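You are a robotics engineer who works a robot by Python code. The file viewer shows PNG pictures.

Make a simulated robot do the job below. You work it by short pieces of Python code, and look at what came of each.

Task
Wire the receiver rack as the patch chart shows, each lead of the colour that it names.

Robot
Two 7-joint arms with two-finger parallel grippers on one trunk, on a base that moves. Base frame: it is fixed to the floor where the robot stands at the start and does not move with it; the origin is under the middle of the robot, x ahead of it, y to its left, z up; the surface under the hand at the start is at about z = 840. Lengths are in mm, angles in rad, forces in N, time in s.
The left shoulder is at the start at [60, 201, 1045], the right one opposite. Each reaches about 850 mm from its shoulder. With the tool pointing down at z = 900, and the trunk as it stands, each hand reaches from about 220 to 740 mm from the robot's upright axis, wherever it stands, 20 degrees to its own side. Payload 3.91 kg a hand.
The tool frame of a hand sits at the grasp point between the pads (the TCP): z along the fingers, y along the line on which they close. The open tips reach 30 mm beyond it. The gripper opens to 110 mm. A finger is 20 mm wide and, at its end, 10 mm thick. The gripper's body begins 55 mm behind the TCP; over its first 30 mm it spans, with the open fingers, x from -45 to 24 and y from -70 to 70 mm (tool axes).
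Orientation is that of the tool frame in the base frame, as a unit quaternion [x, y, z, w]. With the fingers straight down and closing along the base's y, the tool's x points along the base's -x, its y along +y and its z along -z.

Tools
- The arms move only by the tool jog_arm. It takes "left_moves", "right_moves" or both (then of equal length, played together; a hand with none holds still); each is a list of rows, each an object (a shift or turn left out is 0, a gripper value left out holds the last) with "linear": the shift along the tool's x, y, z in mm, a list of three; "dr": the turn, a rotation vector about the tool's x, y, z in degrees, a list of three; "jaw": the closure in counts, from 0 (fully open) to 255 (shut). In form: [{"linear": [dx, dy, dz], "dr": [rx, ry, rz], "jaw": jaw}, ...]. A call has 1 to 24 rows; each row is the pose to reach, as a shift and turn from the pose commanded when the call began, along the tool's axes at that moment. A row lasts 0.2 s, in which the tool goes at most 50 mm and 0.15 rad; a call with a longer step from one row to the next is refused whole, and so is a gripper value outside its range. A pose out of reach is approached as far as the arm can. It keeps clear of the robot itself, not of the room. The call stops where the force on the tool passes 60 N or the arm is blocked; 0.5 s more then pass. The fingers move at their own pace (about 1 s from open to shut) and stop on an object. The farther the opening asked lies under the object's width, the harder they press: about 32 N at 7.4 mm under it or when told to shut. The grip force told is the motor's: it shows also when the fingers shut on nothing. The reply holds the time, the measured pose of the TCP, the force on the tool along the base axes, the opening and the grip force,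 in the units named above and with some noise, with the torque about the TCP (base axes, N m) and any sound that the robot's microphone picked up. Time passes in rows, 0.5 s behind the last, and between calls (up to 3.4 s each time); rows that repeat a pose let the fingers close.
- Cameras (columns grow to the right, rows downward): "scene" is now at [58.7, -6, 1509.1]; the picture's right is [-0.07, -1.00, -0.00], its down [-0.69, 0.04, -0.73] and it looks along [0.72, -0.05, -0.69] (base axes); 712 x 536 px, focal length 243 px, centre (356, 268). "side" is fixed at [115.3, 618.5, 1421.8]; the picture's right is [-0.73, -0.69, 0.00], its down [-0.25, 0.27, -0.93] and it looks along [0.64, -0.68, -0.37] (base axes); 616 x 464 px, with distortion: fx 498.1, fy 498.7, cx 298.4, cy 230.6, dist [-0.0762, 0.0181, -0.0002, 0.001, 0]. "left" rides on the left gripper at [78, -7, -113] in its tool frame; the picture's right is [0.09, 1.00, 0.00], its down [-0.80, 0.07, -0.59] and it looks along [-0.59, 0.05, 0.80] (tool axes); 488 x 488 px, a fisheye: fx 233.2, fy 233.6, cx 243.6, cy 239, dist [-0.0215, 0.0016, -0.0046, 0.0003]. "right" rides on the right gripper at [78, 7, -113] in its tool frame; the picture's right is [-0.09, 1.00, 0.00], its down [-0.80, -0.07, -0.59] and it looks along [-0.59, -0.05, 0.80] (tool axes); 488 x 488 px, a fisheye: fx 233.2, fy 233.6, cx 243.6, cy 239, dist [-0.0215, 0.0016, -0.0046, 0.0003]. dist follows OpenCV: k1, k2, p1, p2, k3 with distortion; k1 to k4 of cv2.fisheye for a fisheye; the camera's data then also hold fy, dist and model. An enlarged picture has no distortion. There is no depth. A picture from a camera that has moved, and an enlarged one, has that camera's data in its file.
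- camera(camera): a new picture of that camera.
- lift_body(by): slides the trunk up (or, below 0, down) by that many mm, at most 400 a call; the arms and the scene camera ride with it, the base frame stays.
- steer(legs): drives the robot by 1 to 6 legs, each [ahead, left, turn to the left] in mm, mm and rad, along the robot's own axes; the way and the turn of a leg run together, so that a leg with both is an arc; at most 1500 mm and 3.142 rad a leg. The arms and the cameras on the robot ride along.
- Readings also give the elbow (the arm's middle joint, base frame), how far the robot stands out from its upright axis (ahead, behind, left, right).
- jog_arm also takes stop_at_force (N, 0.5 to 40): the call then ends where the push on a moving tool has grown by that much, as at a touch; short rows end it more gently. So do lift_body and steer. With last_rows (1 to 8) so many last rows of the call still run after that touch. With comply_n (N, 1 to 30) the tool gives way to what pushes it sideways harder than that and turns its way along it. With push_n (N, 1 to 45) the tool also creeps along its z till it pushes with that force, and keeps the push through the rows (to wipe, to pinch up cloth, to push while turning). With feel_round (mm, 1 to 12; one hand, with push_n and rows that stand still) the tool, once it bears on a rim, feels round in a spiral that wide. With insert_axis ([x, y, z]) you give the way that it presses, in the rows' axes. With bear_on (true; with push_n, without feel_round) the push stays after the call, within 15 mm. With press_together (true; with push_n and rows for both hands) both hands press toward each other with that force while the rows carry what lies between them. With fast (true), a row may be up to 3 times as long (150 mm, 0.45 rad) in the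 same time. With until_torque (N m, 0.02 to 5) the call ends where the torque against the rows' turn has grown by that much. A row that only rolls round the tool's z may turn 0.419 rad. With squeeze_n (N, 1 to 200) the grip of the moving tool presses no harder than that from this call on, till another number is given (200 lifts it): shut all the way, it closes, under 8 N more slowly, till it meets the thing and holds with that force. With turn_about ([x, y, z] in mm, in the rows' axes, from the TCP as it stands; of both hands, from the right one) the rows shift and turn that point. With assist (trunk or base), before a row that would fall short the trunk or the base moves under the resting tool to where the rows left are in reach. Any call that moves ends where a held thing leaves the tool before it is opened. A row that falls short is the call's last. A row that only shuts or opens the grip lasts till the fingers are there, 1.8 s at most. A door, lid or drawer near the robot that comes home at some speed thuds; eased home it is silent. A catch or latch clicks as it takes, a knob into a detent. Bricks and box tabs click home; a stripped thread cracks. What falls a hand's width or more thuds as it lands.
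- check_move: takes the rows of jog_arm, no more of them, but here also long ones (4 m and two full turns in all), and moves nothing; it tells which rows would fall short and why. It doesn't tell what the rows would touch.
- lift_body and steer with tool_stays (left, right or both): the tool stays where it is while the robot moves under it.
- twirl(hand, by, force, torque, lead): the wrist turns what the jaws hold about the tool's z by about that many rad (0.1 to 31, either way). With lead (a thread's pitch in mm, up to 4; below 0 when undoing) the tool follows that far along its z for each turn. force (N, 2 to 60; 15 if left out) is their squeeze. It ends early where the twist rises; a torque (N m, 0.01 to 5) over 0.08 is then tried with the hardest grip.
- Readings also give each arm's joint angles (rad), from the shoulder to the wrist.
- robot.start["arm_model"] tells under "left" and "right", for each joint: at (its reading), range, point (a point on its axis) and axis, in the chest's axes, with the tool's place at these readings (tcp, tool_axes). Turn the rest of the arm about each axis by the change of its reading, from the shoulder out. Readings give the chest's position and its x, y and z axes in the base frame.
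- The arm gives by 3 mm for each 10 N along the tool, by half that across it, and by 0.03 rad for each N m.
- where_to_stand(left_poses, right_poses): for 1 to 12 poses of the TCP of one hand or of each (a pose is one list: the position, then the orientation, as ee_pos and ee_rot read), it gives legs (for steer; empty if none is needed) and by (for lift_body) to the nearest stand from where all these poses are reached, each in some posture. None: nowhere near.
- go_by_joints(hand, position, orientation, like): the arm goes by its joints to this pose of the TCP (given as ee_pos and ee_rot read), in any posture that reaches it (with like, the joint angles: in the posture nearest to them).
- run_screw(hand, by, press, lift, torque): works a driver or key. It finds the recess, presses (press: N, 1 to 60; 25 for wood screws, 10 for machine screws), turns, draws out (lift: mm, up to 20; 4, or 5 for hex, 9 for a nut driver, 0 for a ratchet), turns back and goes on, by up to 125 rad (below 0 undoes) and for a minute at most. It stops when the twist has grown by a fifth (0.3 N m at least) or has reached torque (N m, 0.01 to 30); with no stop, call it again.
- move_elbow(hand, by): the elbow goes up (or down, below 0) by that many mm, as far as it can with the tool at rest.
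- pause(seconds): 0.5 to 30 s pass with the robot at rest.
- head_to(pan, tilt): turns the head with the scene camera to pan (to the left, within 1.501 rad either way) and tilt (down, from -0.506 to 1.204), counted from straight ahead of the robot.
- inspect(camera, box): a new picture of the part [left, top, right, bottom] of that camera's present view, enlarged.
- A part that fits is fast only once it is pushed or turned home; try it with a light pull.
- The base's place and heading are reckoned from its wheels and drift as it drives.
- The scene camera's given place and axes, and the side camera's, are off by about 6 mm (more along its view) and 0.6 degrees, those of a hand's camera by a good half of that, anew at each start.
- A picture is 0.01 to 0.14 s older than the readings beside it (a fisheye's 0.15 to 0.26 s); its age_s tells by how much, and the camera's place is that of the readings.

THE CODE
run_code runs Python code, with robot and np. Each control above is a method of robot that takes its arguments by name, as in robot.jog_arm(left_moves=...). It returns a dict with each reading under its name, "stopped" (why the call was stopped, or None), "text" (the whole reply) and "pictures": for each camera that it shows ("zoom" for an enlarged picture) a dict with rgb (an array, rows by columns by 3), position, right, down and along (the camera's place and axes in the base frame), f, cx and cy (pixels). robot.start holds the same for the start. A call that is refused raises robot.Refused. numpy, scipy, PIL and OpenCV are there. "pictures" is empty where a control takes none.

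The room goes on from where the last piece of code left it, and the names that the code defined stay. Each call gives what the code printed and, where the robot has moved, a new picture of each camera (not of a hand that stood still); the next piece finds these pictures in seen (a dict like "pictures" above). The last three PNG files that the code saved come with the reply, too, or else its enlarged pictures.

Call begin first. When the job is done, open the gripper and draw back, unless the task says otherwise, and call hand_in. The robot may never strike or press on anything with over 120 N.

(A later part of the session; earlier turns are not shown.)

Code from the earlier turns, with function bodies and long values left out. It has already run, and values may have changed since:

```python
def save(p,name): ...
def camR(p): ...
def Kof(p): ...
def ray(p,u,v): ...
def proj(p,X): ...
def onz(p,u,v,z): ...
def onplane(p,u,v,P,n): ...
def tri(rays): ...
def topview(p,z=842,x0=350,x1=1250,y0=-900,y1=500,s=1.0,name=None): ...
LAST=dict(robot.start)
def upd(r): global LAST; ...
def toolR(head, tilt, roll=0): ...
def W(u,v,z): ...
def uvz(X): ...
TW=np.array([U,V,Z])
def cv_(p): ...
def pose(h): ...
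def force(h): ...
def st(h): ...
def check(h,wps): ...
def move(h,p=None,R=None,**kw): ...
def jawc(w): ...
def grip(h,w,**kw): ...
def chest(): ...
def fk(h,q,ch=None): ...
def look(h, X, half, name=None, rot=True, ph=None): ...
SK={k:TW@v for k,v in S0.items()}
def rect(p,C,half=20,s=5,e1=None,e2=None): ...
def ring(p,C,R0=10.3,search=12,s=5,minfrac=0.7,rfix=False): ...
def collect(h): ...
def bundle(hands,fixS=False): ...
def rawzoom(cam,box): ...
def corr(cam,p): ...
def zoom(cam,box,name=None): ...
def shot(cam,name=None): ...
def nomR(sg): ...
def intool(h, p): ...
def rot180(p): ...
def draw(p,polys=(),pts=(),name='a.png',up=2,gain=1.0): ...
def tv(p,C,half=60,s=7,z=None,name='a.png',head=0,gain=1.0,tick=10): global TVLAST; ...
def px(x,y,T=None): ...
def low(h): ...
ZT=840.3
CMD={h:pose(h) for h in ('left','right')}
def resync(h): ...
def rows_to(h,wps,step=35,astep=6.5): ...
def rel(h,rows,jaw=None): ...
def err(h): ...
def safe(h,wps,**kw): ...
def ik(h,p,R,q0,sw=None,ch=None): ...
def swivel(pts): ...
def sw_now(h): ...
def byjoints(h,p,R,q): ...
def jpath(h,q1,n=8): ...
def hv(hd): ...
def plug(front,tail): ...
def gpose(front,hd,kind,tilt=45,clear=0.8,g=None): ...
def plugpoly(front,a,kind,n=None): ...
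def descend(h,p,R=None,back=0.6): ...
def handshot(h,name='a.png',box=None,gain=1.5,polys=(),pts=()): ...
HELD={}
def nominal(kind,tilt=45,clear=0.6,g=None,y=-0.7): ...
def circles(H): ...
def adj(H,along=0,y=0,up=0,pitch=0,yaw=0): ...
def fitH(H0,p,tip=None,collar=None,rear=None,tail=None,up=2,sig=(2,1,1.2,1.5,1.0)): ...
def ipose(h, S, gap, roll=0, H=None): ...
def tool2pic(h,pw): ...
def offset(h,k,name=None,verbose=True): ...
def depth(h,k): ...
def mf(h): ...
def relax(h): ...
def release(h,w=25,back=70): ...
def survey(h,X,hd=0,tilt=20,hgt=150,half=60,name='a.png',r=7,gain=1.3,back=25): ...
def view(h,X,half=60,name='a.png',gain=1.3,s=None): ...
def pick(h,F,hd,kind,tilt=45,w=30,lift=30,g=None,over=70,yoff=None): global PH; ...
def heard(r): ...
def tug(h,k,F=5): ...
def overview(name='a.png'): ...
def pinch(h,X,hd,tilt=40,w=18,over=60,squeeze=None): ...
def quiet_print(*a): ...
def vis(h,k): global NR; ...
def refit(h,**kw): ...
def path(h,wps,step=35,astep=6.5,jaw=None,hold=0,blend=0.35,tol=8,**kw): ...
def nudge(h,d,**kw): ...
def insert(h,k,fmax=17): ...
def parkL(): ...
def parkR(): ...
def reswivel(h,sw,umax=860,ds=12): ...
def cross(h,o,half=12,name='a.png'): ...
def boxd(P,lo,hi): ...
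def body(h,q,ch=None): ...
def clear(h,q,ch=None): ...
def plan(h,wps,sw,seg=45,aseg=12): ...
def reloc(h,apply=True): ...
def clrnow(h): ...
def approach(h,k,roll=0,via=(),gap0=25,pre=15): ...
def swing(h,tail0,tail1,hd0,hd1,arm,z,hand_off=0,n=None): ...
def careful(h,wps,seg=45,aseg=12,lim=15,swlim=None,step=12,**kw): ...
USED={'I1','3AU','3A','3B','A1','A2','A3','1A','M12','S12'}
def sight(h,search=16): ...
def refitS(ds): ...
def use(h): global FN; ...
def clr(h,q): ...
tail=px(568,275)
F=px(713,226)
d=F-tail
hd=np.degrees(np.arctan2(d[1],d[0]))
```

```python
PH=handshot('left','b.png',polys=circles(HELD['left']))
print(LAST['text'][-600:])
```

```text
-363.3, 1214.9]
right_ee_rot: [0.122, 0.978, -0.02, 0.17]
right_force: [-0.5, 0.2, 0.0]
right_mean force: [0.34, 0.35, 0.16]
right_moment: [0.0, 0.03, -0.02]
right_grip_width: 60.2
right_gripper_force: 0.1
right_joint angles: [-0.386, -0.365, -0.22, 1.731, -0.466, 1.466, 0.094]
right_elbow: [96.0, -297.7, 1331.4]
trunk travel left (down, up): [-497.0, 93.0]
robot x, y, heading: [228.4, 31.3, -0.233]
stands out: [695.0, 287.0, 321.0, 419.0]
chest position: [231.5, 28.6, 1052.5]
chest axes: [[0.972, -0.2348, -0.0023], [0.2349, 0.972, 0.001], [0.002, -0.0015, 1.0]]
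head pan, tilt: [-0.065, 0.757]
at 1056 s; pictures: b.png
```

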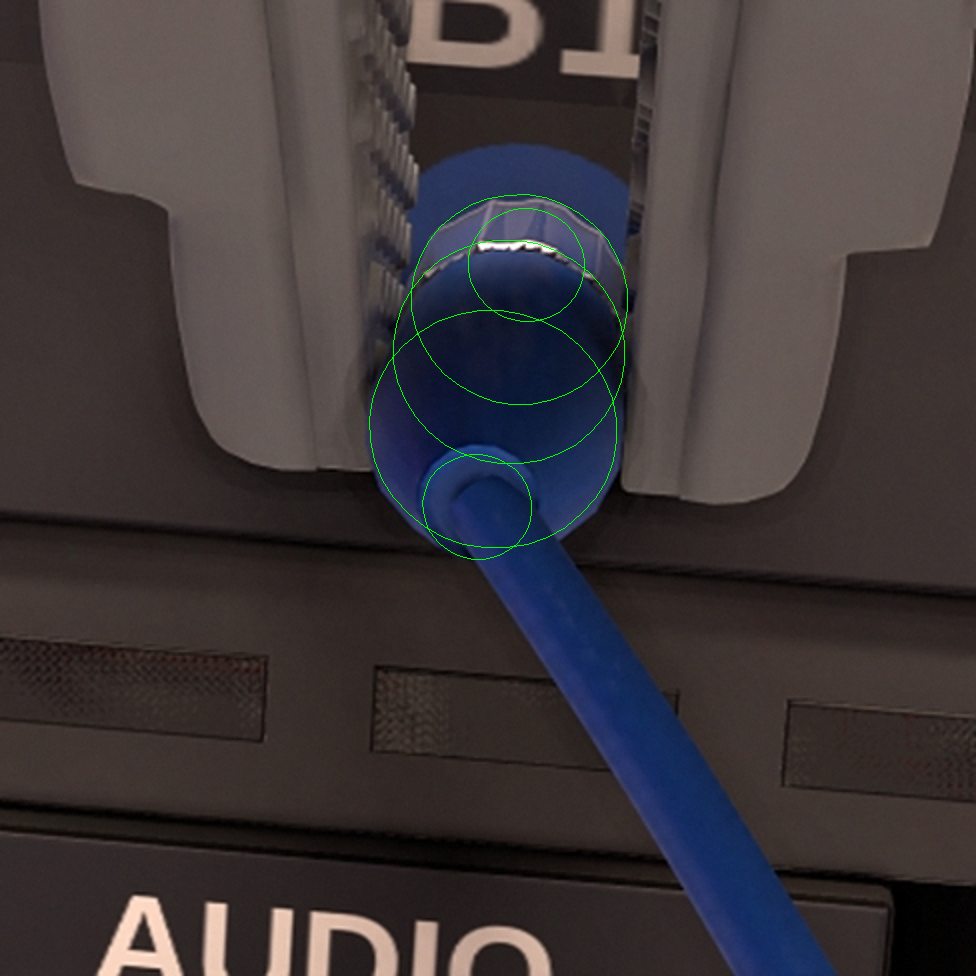

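```python
def mf(h):
    r=upd(robot.pause(seconds=0.6))
    for l in heard(r): print('>> (pause)',l)
    return TW@np.array(LAST[h+'_mean force'])
release('left')
r=safe('left',[(np.array([800,70,1050.]),toolR(0,30))],step=15,astep=4,jaw=jawc(90),hold=3)
print(st('left'),sw_now('left'),clrnow('left'))
pa=look('left',SK['B1']+[-15,0,0],35); pb=look('left',SK['A3']+[-15,0,0],35)
draw(pa,[],gain=1.6,name='a.png',up=1); draw(pb,[],gain=1.6,name='b.png',up=1)
view('left',np.array([770,50,846.]),70,name='c.png')
```

```text
left p=[ 799.69   70.47 1049.7 ] z=[ 0.5  -0.   -0.87] y=[-0.01  1.   -0.  ] F=[-0.53  0.07 -0.7 ] w=90.0 gf=0.0 q=[-0.22  0.82  0.59  1.36 -1.17  1.1   1.1 ] el=[ 515.72  320.26 1288.9 ] stop=None 42.44639790846536 chart 136(6) rack 113(5)
at 1064 s; pictures: scene, left, side, a.png, b.png, c.png
```

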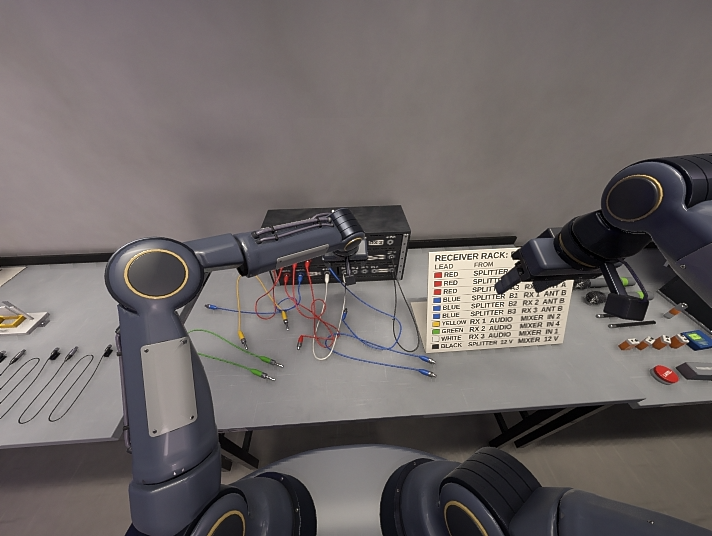

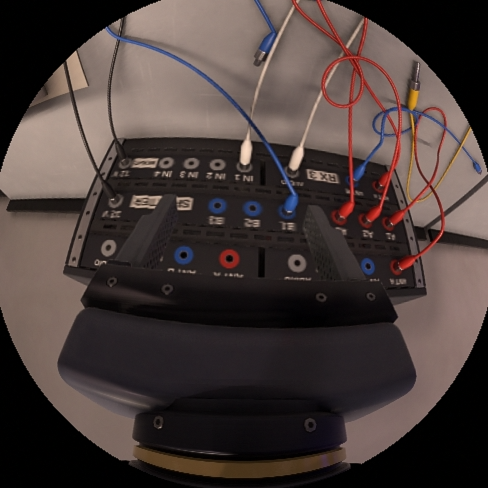

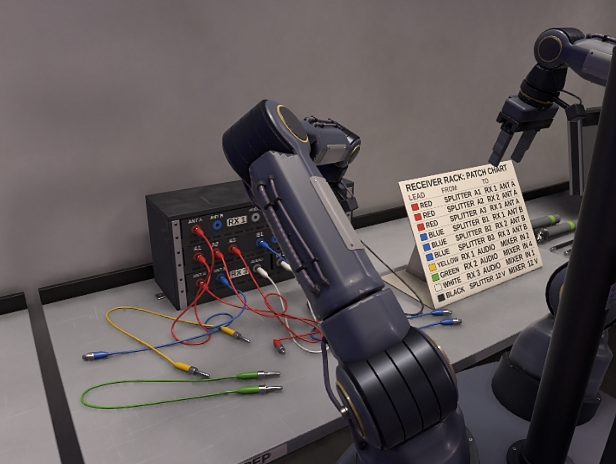

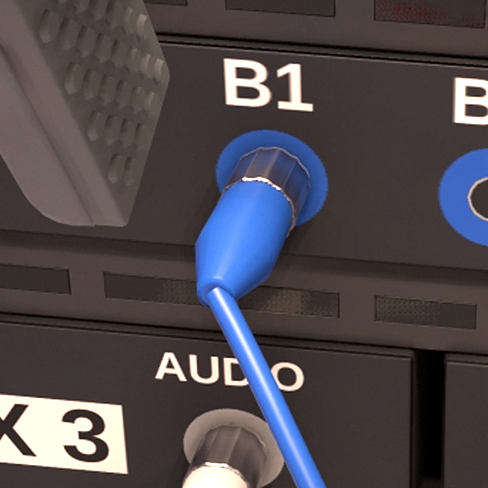

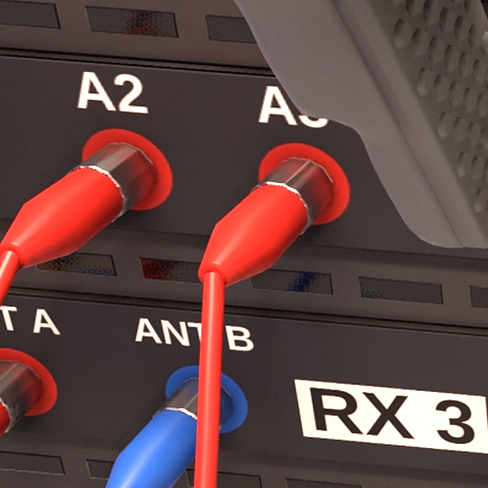

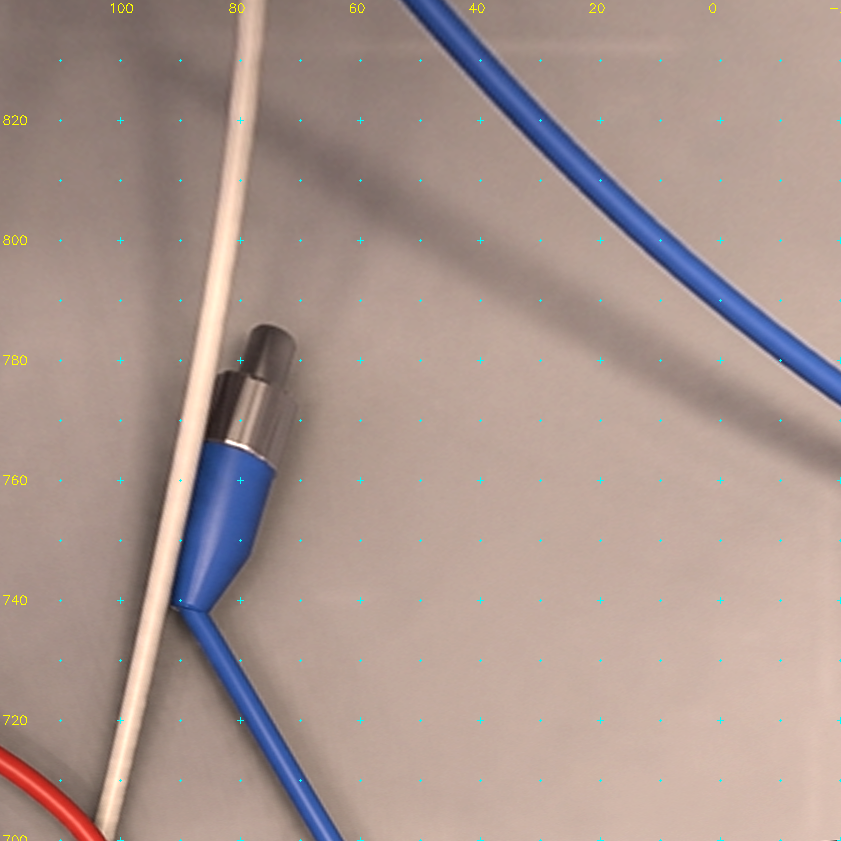

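```python
USED.add('B1')
X=px(275,745); print(X)
r=safe('left',[(np.array([730,70,990.]),toolR(20,30))],step=20,astep=4)
ok=pinch('left',X[:2],30,tilt=30,w=15,over=60)
if ok and 2<LAST['left_grip_width']<6:
    p,R=CMD['left']
    r=safe('left',[(p+[-5,-8,20],R),(p+[-5,-20,55],R),(p+[15,-45,55],toolR(0,30)),(p+[10,-45,35],toolR(0,30)),(p+[-20,-45,3],toolR(0,30))],step=8,astep=3,stop_at_force=4,hold=1)
    grip('left',18); nudge('left',[0,0,40],step=10)
    r=safe('left',[(np.array([730,30,970.]),toolR(0,25))],step=20,astep=4,jaw=jawc(60),hold=3)
    view('left',np.array([730,40,846.]),70)
```

```text
[715.83  74.17 846.  ]
STOPPED stopped in row 11 (left hand): the force on the tool changed by as much as 
touch 841.0
width 2.7
STOPPED stopped in row 24 (left hand): the force on the tool changed by as much as
at 1081 s; pictures: scene, left, side, a.png
```

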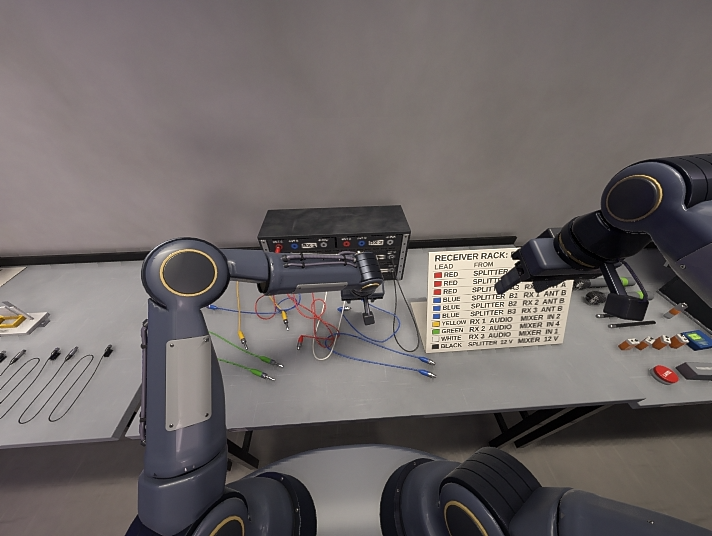

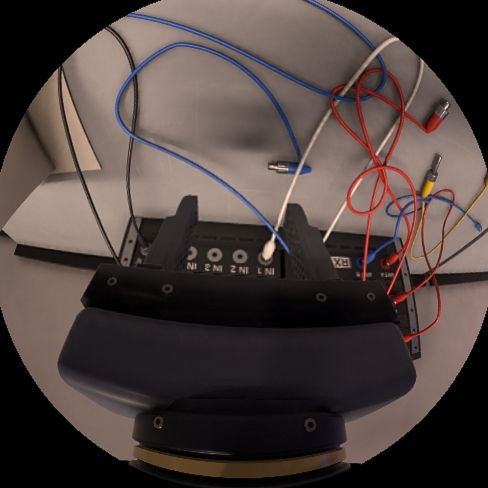

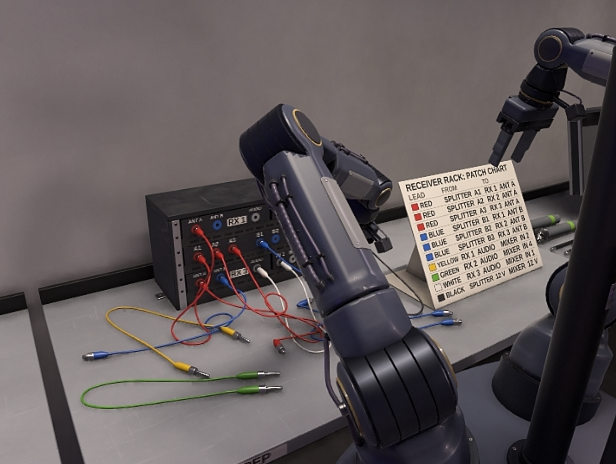

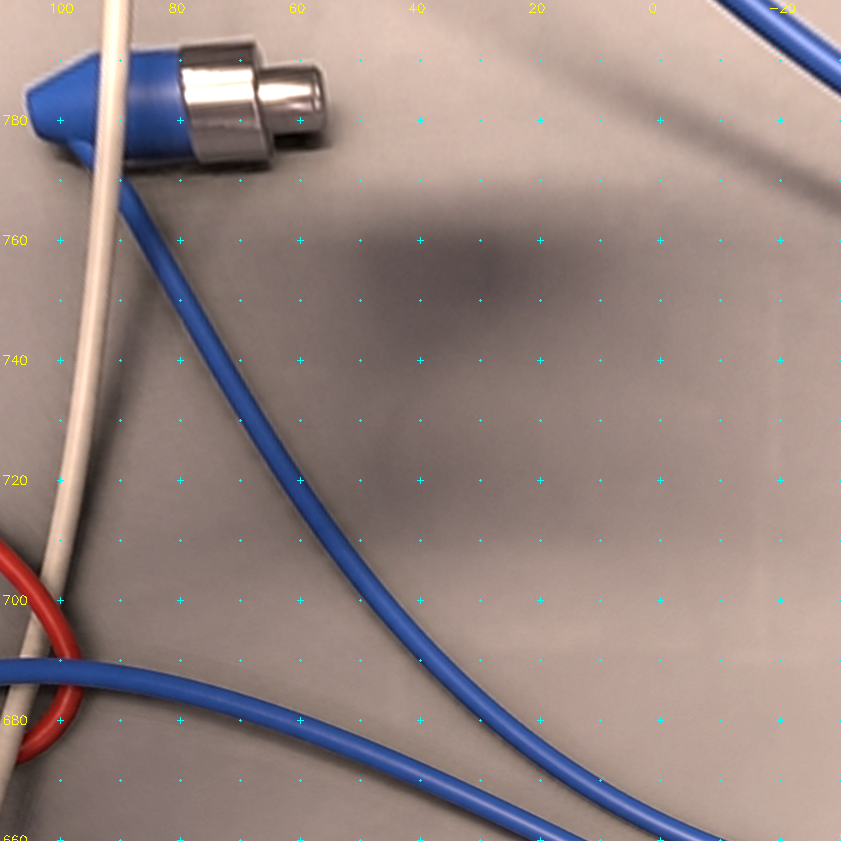

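```python
tail=px(28,112); F=px(262,100); d=F-tail; hd=np.degrees(np.arctan2(d[1],d[0])); print(tail,F,hd)
G=F-hv(hd)*3; zv=ZT+30.8
pg=np.array([G[0],G[1],zv]); Rg=toolR(hd,0)
wp=[(np.array([750,55,985.]),toolR(-45,12)),(pg+[0,0,70],Rg),(pg+[0,0,20],Rg)]
print(check('left',wp+[(pg,Rg)])[:200])
q,e=ik('left',pg,Rg,LAST['left_joint angles'],45); print(q,e,clear('left',q))
r=safe('left',wp,step=20,astep=5,jaw=jawc(26),hold=2,stop_at_force=5)
print(st('left'),sw_now('left'),clrnow('left'))
draw(look('left',np.array([G[0],G[1],ZT+7]),45),[plugpoly(np.array([F[0],F[1],ZT+6.9]),hv(hd),'bnc')],gain=1.5,name='a.png',up=1)
```

```text
[781.33 105.33 846.  ] [783.33  66.33 846.  ] -87.06432655357884
every row is in reach
[-0.16  1.2   0.5   1.1  -0.85  1.22 -0.7 ] 0.0014198137527758022 chart 162(3) rack 48(5)
left p=[785.11  68.58 889.9 ] z=[ 0.  0. -1.] y=[1.   0.05 0.  ] F=[ 0.12 -0.07  1.1 ] w=26.2 gf=0.0 q=[-0.05  1.25  0.78  1.09 -1.09  1.37 -0.62] el=[ 592.7   310.02 1157.1 ] stop=None 60.54360691185151 chart 161(3) rack 48(5)
at 1092 s; pictures: scene, left, side, a.png
```

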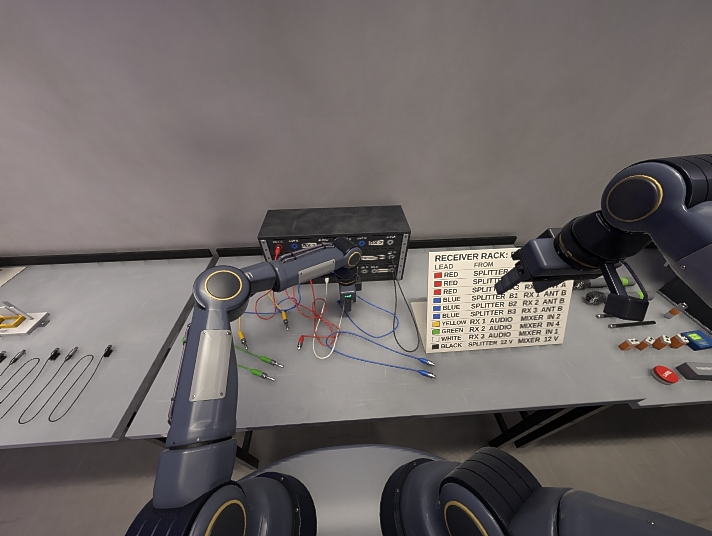

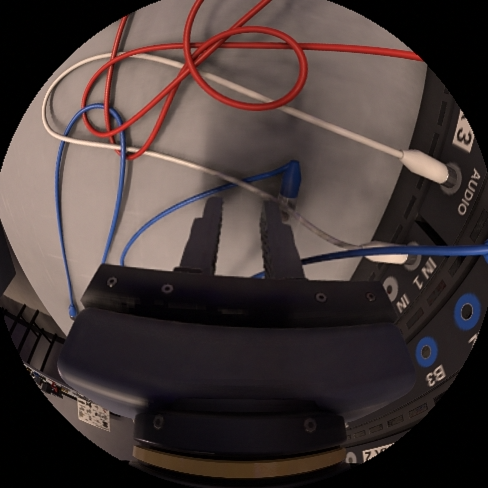

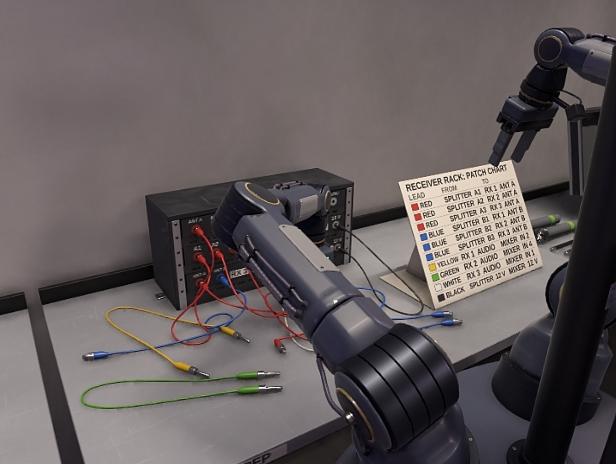

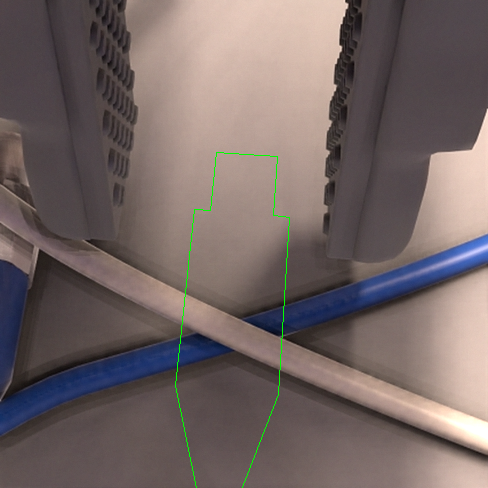

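```python
nudge('left',[-10,0,40],step=8)
r=safe('left',[(np.array([750,55,985.]),toolR(-45,12)),(np.array([725,30,975.]),toolR(0,25))],step=20,astep=5,jaw=jawc(60),hold=4)
print(st('left'),sw_now('left'),clrnow('left'))
view('left',np.array([740,30,843.]),110)
```

```text
left p=[725.52  29.87 973.6 ] z=[ 0.42 -0.   -0.91] y=[-0.  1. -0.] F=[-0.05  0.19  0.2 ] w=60.1 gf=0.0 q=[-0.31  0.87  0.53  1.57 -1.19  1.02  1.36] el=[ 517.69  292.61 1284.4 ] stop=None 38.93910955063925 chart 97(5) rack 170(5)
at 1099 s; pictures: scene, left, side, a.png
```

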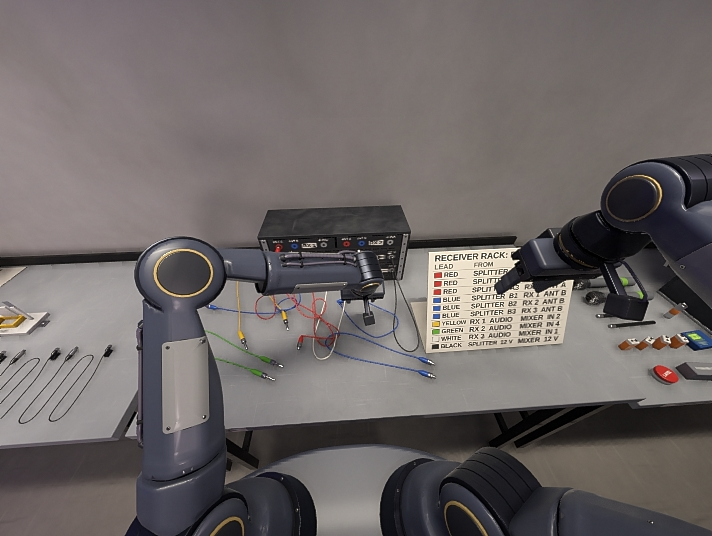

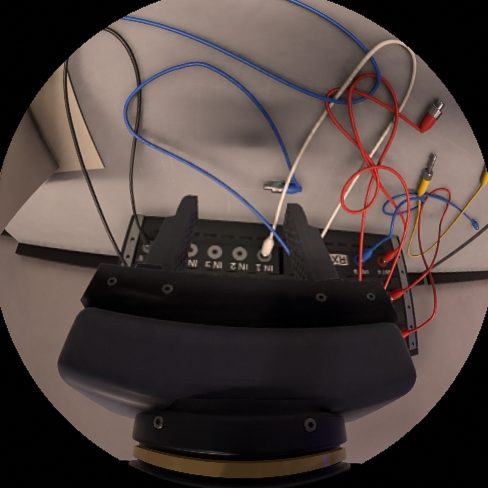

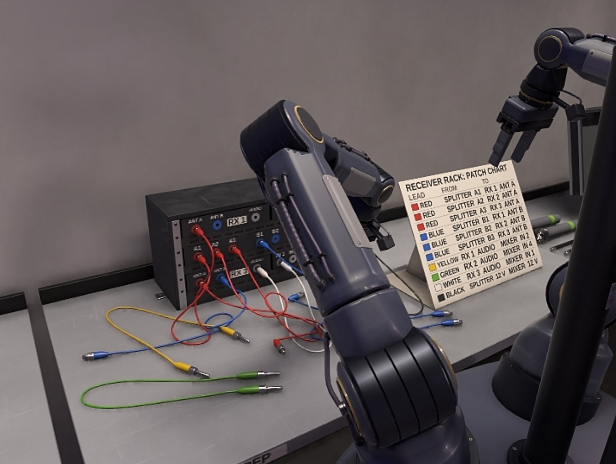

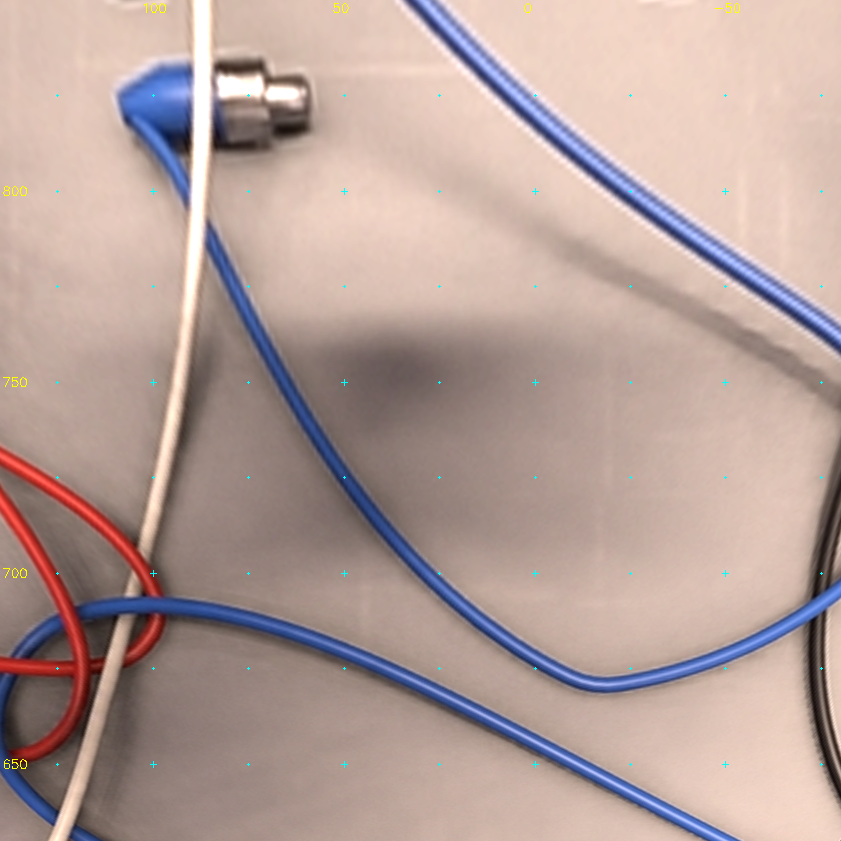

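```python
X=px(302,412); print(X)
ok=pinch('left',X[:2],28,tilt=45,w=16,over=60)
if ok and 2<LAST['left_grip_width']<6:
    p1,R1=gpose([690,25,0],22,'cable',45,clear=6); p2,R2=gpose([668,-5,0],10,'cable',45,clear=3)
    nudge('left',[0,0,4],step=4)
    r=safe('left',[(p1,R1),(p2,R2)],step=8,astep=2,stop_at_force=4,hold=3)
print(st('left'),sw_now('left'),clrnow('left'),low('left'))
draw(look('left',np.array([760,15,846.]),70),[],gain=1.5,name='a.png',up=1)
```

```text
[742.1  60.9 843. ]
STOPPED stopped in row 10 (left hand): the force on the tool changed by as much as 
touch 839.8
width 2.2
left p=[655.89  -7.84 873.1 ] z=[ 0.69  0.12 -0.71] y=[-0.18  0.98 -0.  ] F=[ 0.27  0.17 -0.4 ] w=2.3 gf=31.9 q=[-0.66  1.1   0.28  1.82 -1.72  1.08  2.35] el=[ 513.23  166.97 1261.2 ] stop=None 27.926342575272106 chart 63(5) rack 256(5) 844.6873902339311
at 1111 s; pictures: scene, left, side, a.png
```

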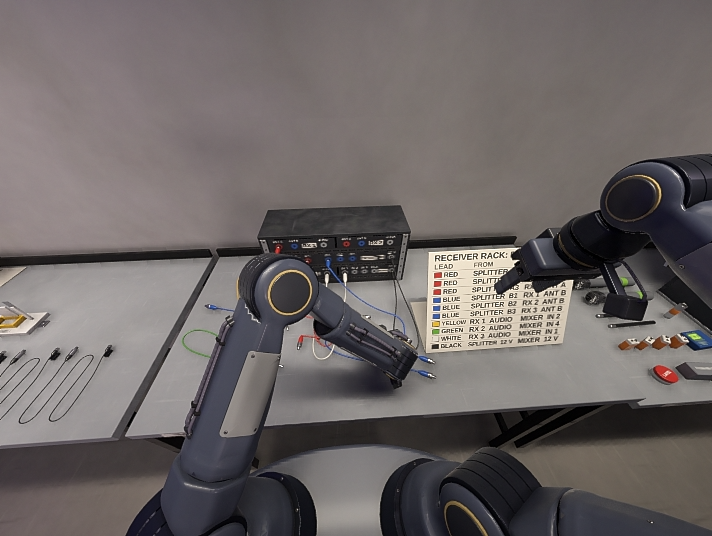

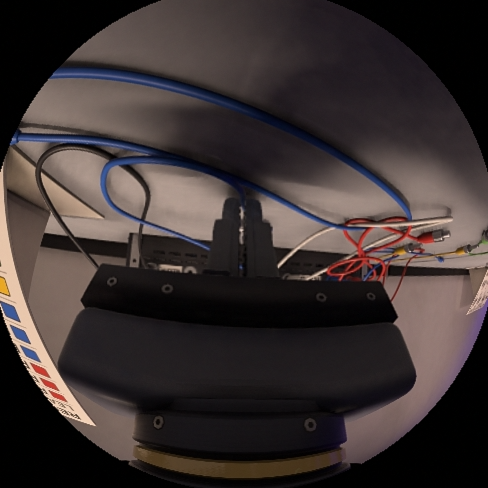

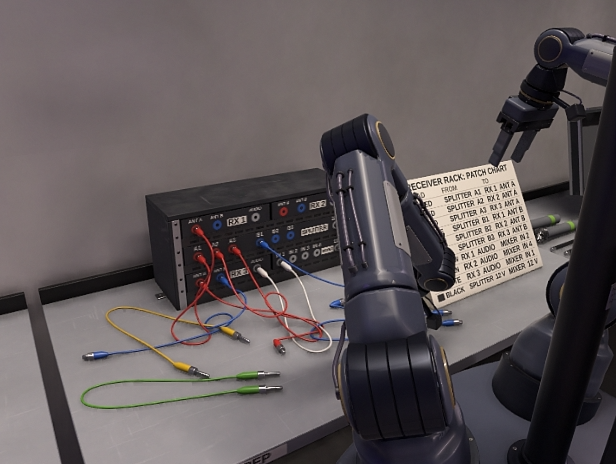

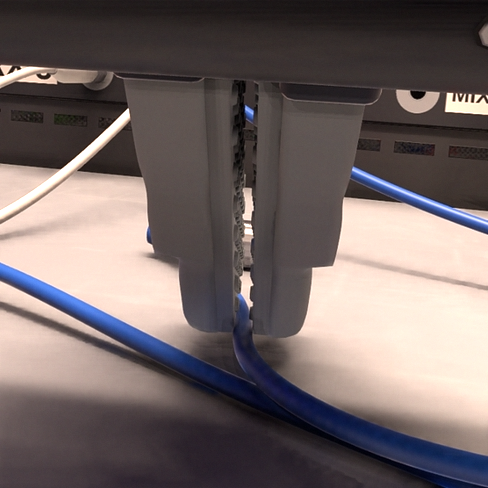

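```python
r=move('left',CMD['left'][0]-[0,0,3.0],step=0.8,stop_at_force=2.5); print(low('left'))
grip('left',16); upd(robot.pause(seconds=1.5))
draw(look('left',np.array([760,15,846.]),70),[],gain=1.5,name='a.png',up=1)
draw(look('side',np.array([740,15,846.]),90),[],gain=1.3,name='b.png',up=1)
```

```text
840.6715438621743
at 1114 s; pictures: scene, left, side, a.png, b.png
```

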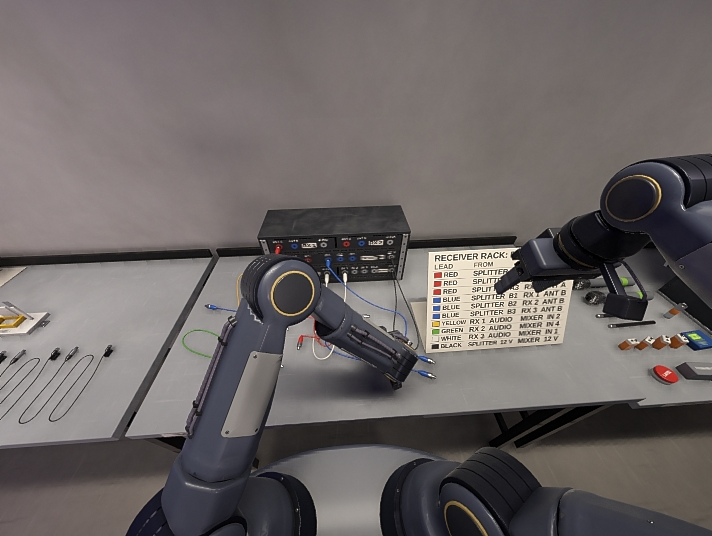

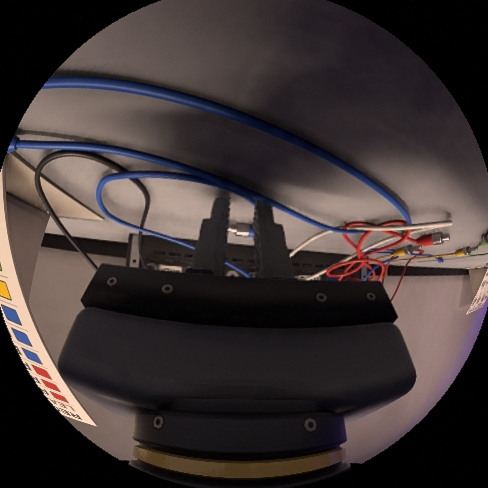

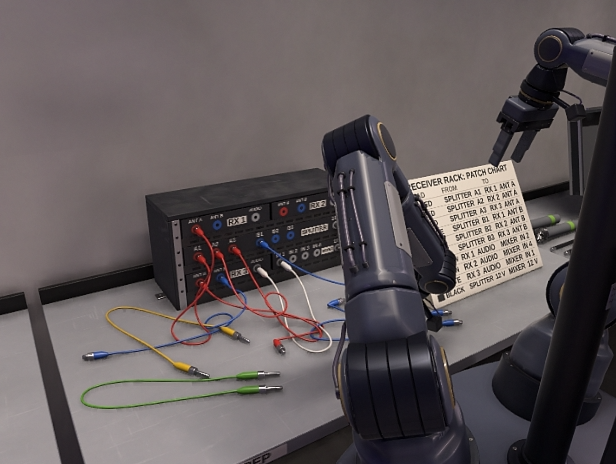

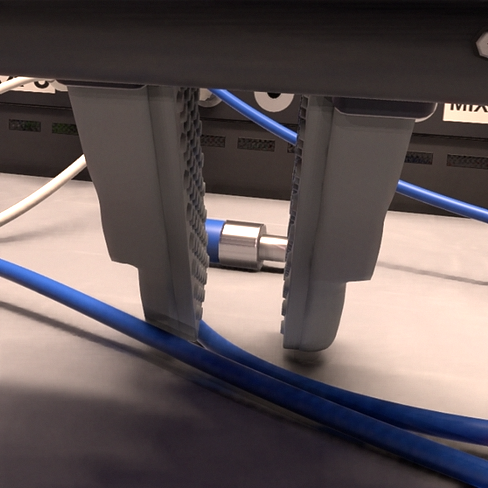

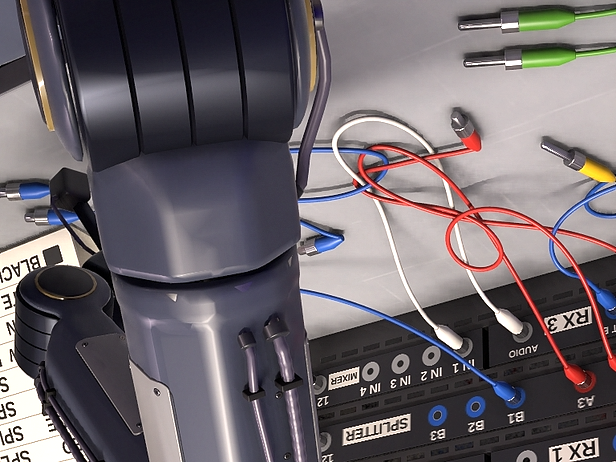

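```python
grip('left',0); print(LAST['left_grip_width'])
p,R=CMD['left']; pin0=p.copy()
r=safe('left',[(p+[10,5,30],R),(p+[30,12,85],toolR(5,45))],step=8,astep=2,stop_at_force=4,hold=5)
print(st('left'),sw_now('left'),clrnow('left'),low('left'))
draw(look('left',np.array([750,15,875.]),70),[],gain=1.5,name='a.png',up=1)
```

```text
2.8
left p=[683.97   4.33 953.5 ] z=[ 0.7   0.06 -0.71] y=[-0.09  1.    0.  ] F=[ 0.07  0.53 -0.2 ] w=2.8 gf=32.0 q=[-0.58  0.89  0.34  1.82 -1.63  1.03  2.06] el=[ 491.78  228.41 1305.4 ] stop=None 28.399907366894265 chart 84(5) rack 233(5) 925.1957045244395
at 1120 s; pictures: scene, left, side, a.png
```

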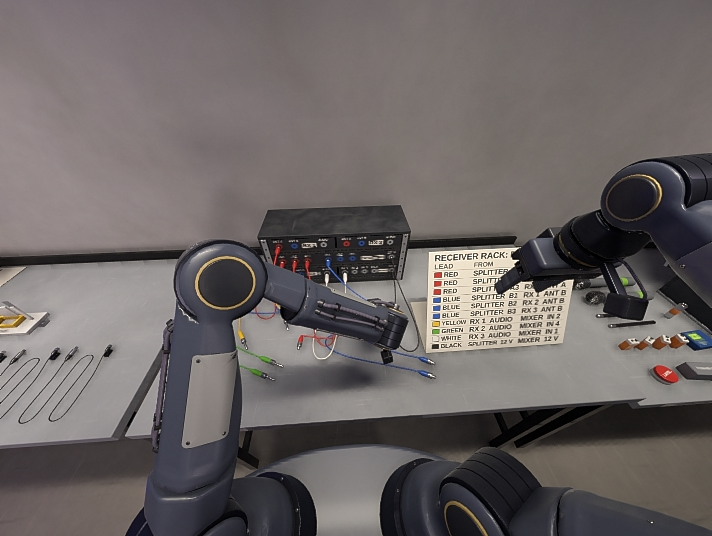

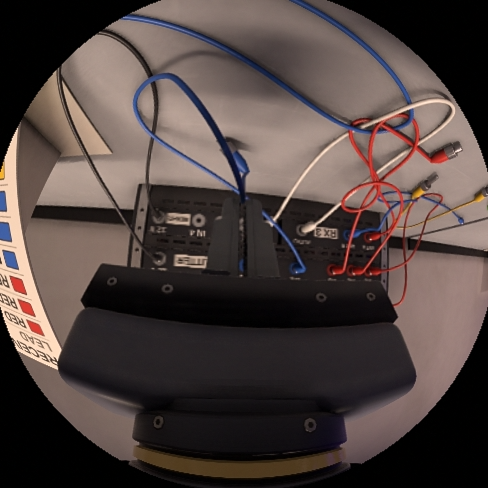

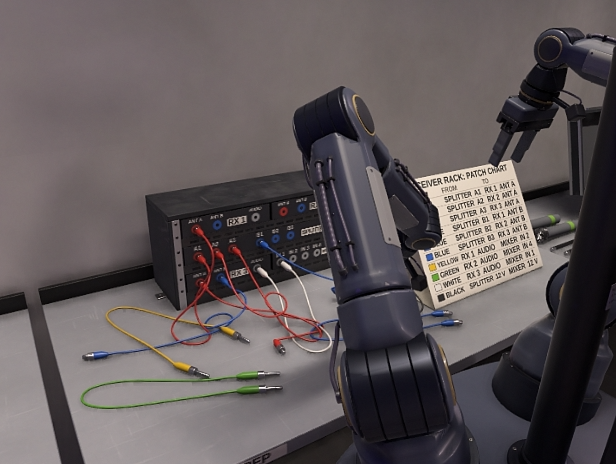

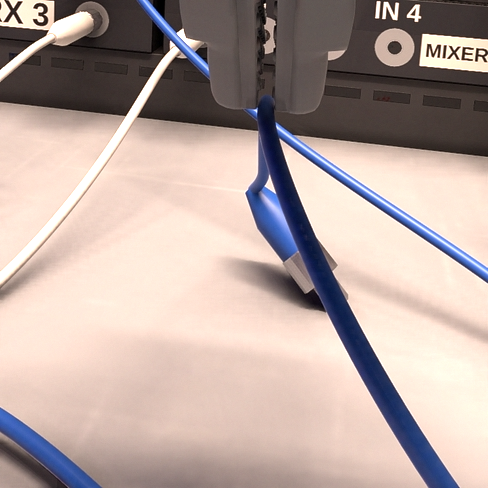

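```python
nudge('left',[15,0,25],step=5,hold=6)
draw(look('left',np.array([760,15,875.]),70),[],gain=1.5,name='a.png',up=1)
p,R=CMD['left']
r=safe('left',[(p+[-5,0,-12],R),(p+[-25,-3,-35],R),(p+[-38,-5,-65],R)],step=5,astep=2,stop_at_force=4,hold=2)
print(st('left'),low('left'))
draw(look('left',np.array([750,15,860.]),70),[],gain=1.5,name='b.png',up=1)
```

```text
left p=[661.25  -1.25 913.5 ] z=[ 0.7   0.06 -0.71] y=[-0.09  1.    0.  ] F=[-0.29 -0.07  0.1 ] w=2.6 gf=31.7 q=[-0.63  0.98  0.31  1.87 -1.71  1.04  2.22] el=[ 499.74  199.06 1287.2 ] stop=None 885.195772973449
at 1127 s; pictures: scene, left, side, a.png, b.png
```

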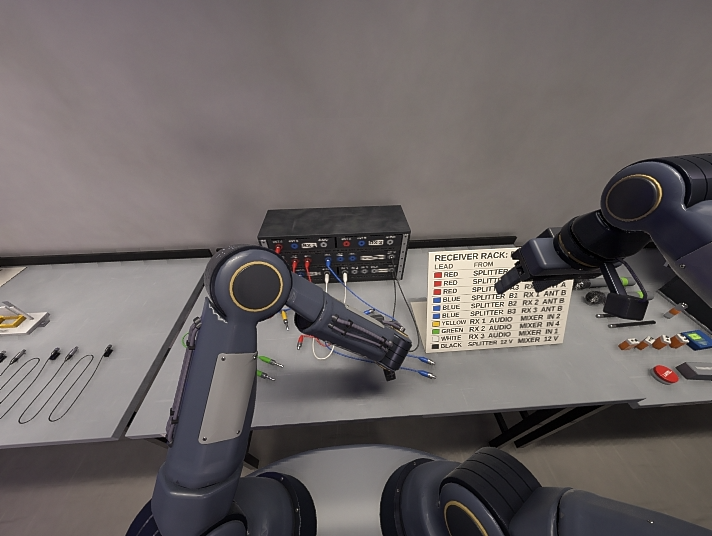

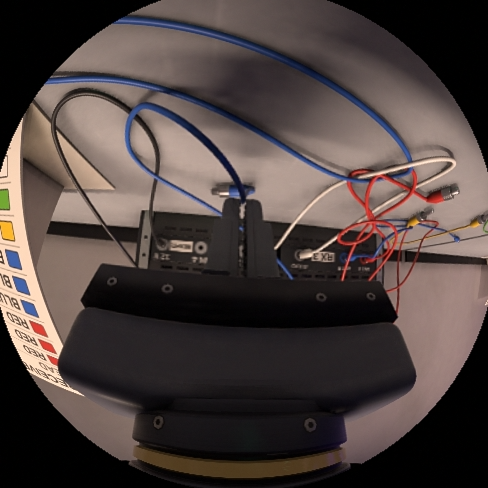

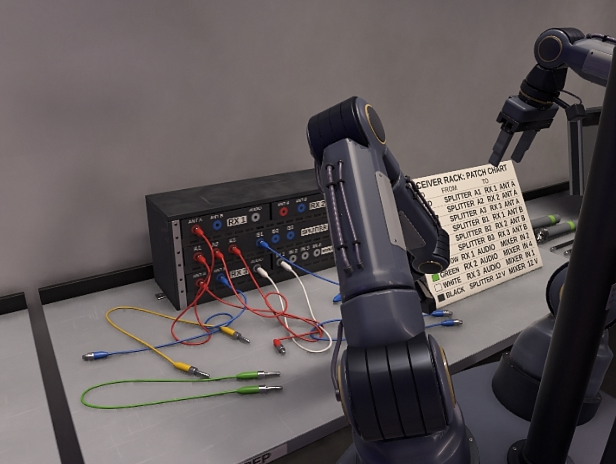

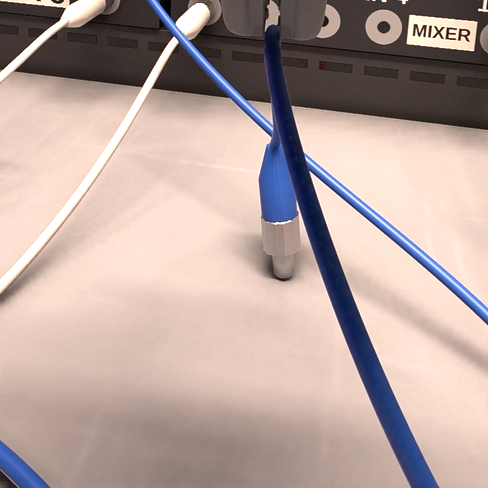

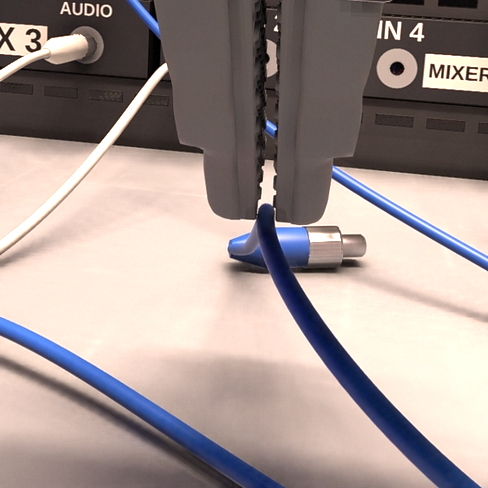

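```python
p2,R2=gpose([655,-15,0],15,'cable',45,clear=5)
r=safe('left',[(p2,R2)],step=5,astep=2,stop_at_force=4,hold=2)
grip('left',20); upd(robot.pause(seconds=1))
nudge('left',[-5,0,45],step=8)
r=safe('left',[(np.array([715,20,975.]),toolR(0,25))],step=20,astep=5,jaw=jawc(60),hold=4)
view('left',np.array([740,20,846.]),90)
```

```text
at 1135 s; pictures: scene, left, side, a.png
```

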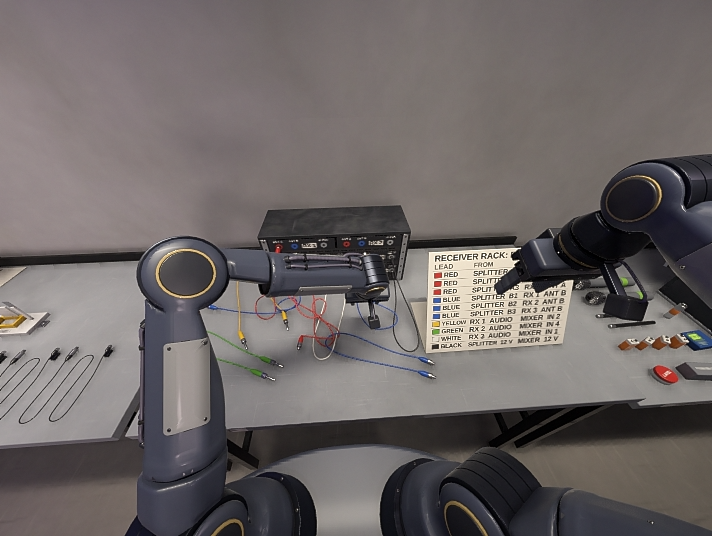

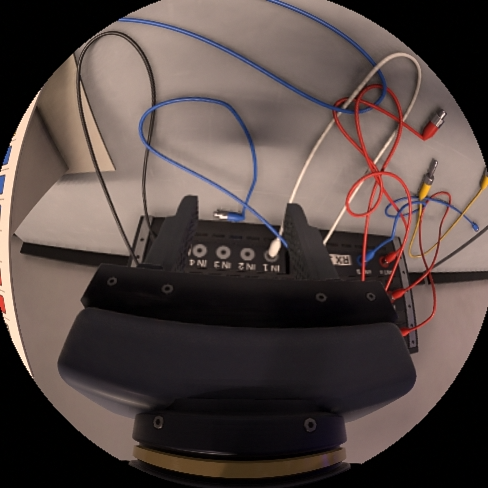

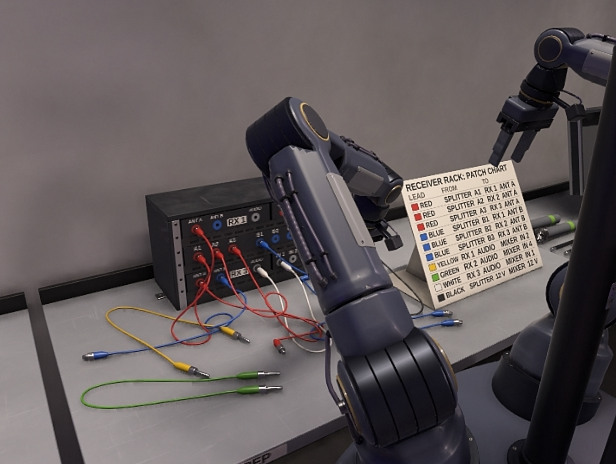

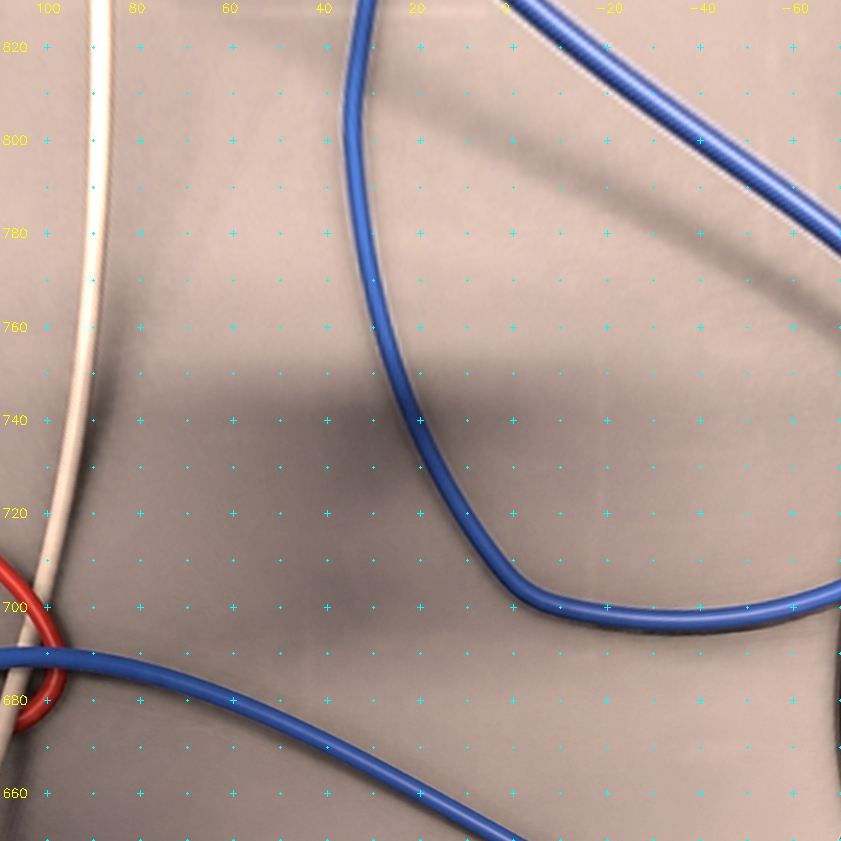

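```python
r=safe('left',[(np.array([770,30,935.]),toolR(0,40))],step=15,astep=4,jaw=jawc(70),hold=4)
print(st('left'),sw_now('left'),clrnow('left'))
view('left',np.array([835,20,843.]),70)
```

```text
left p=[770.12  30.41 935.8 ] z=[ 0.64 -0.   -0.77] y=[0. 1. 0.] F=[-1.19  0.63  0.  ] w=69.8 gf=0.0 q=[-0.37  0.95  0.36  1.63 -1.61  0.85  1.71] el=[ 530.06  267.04 1272.8 ] stop=None 32.88720871892825 chart 99(5) rack 145(5)
at 1137 s; pictures: scene, left, side, a.png
```

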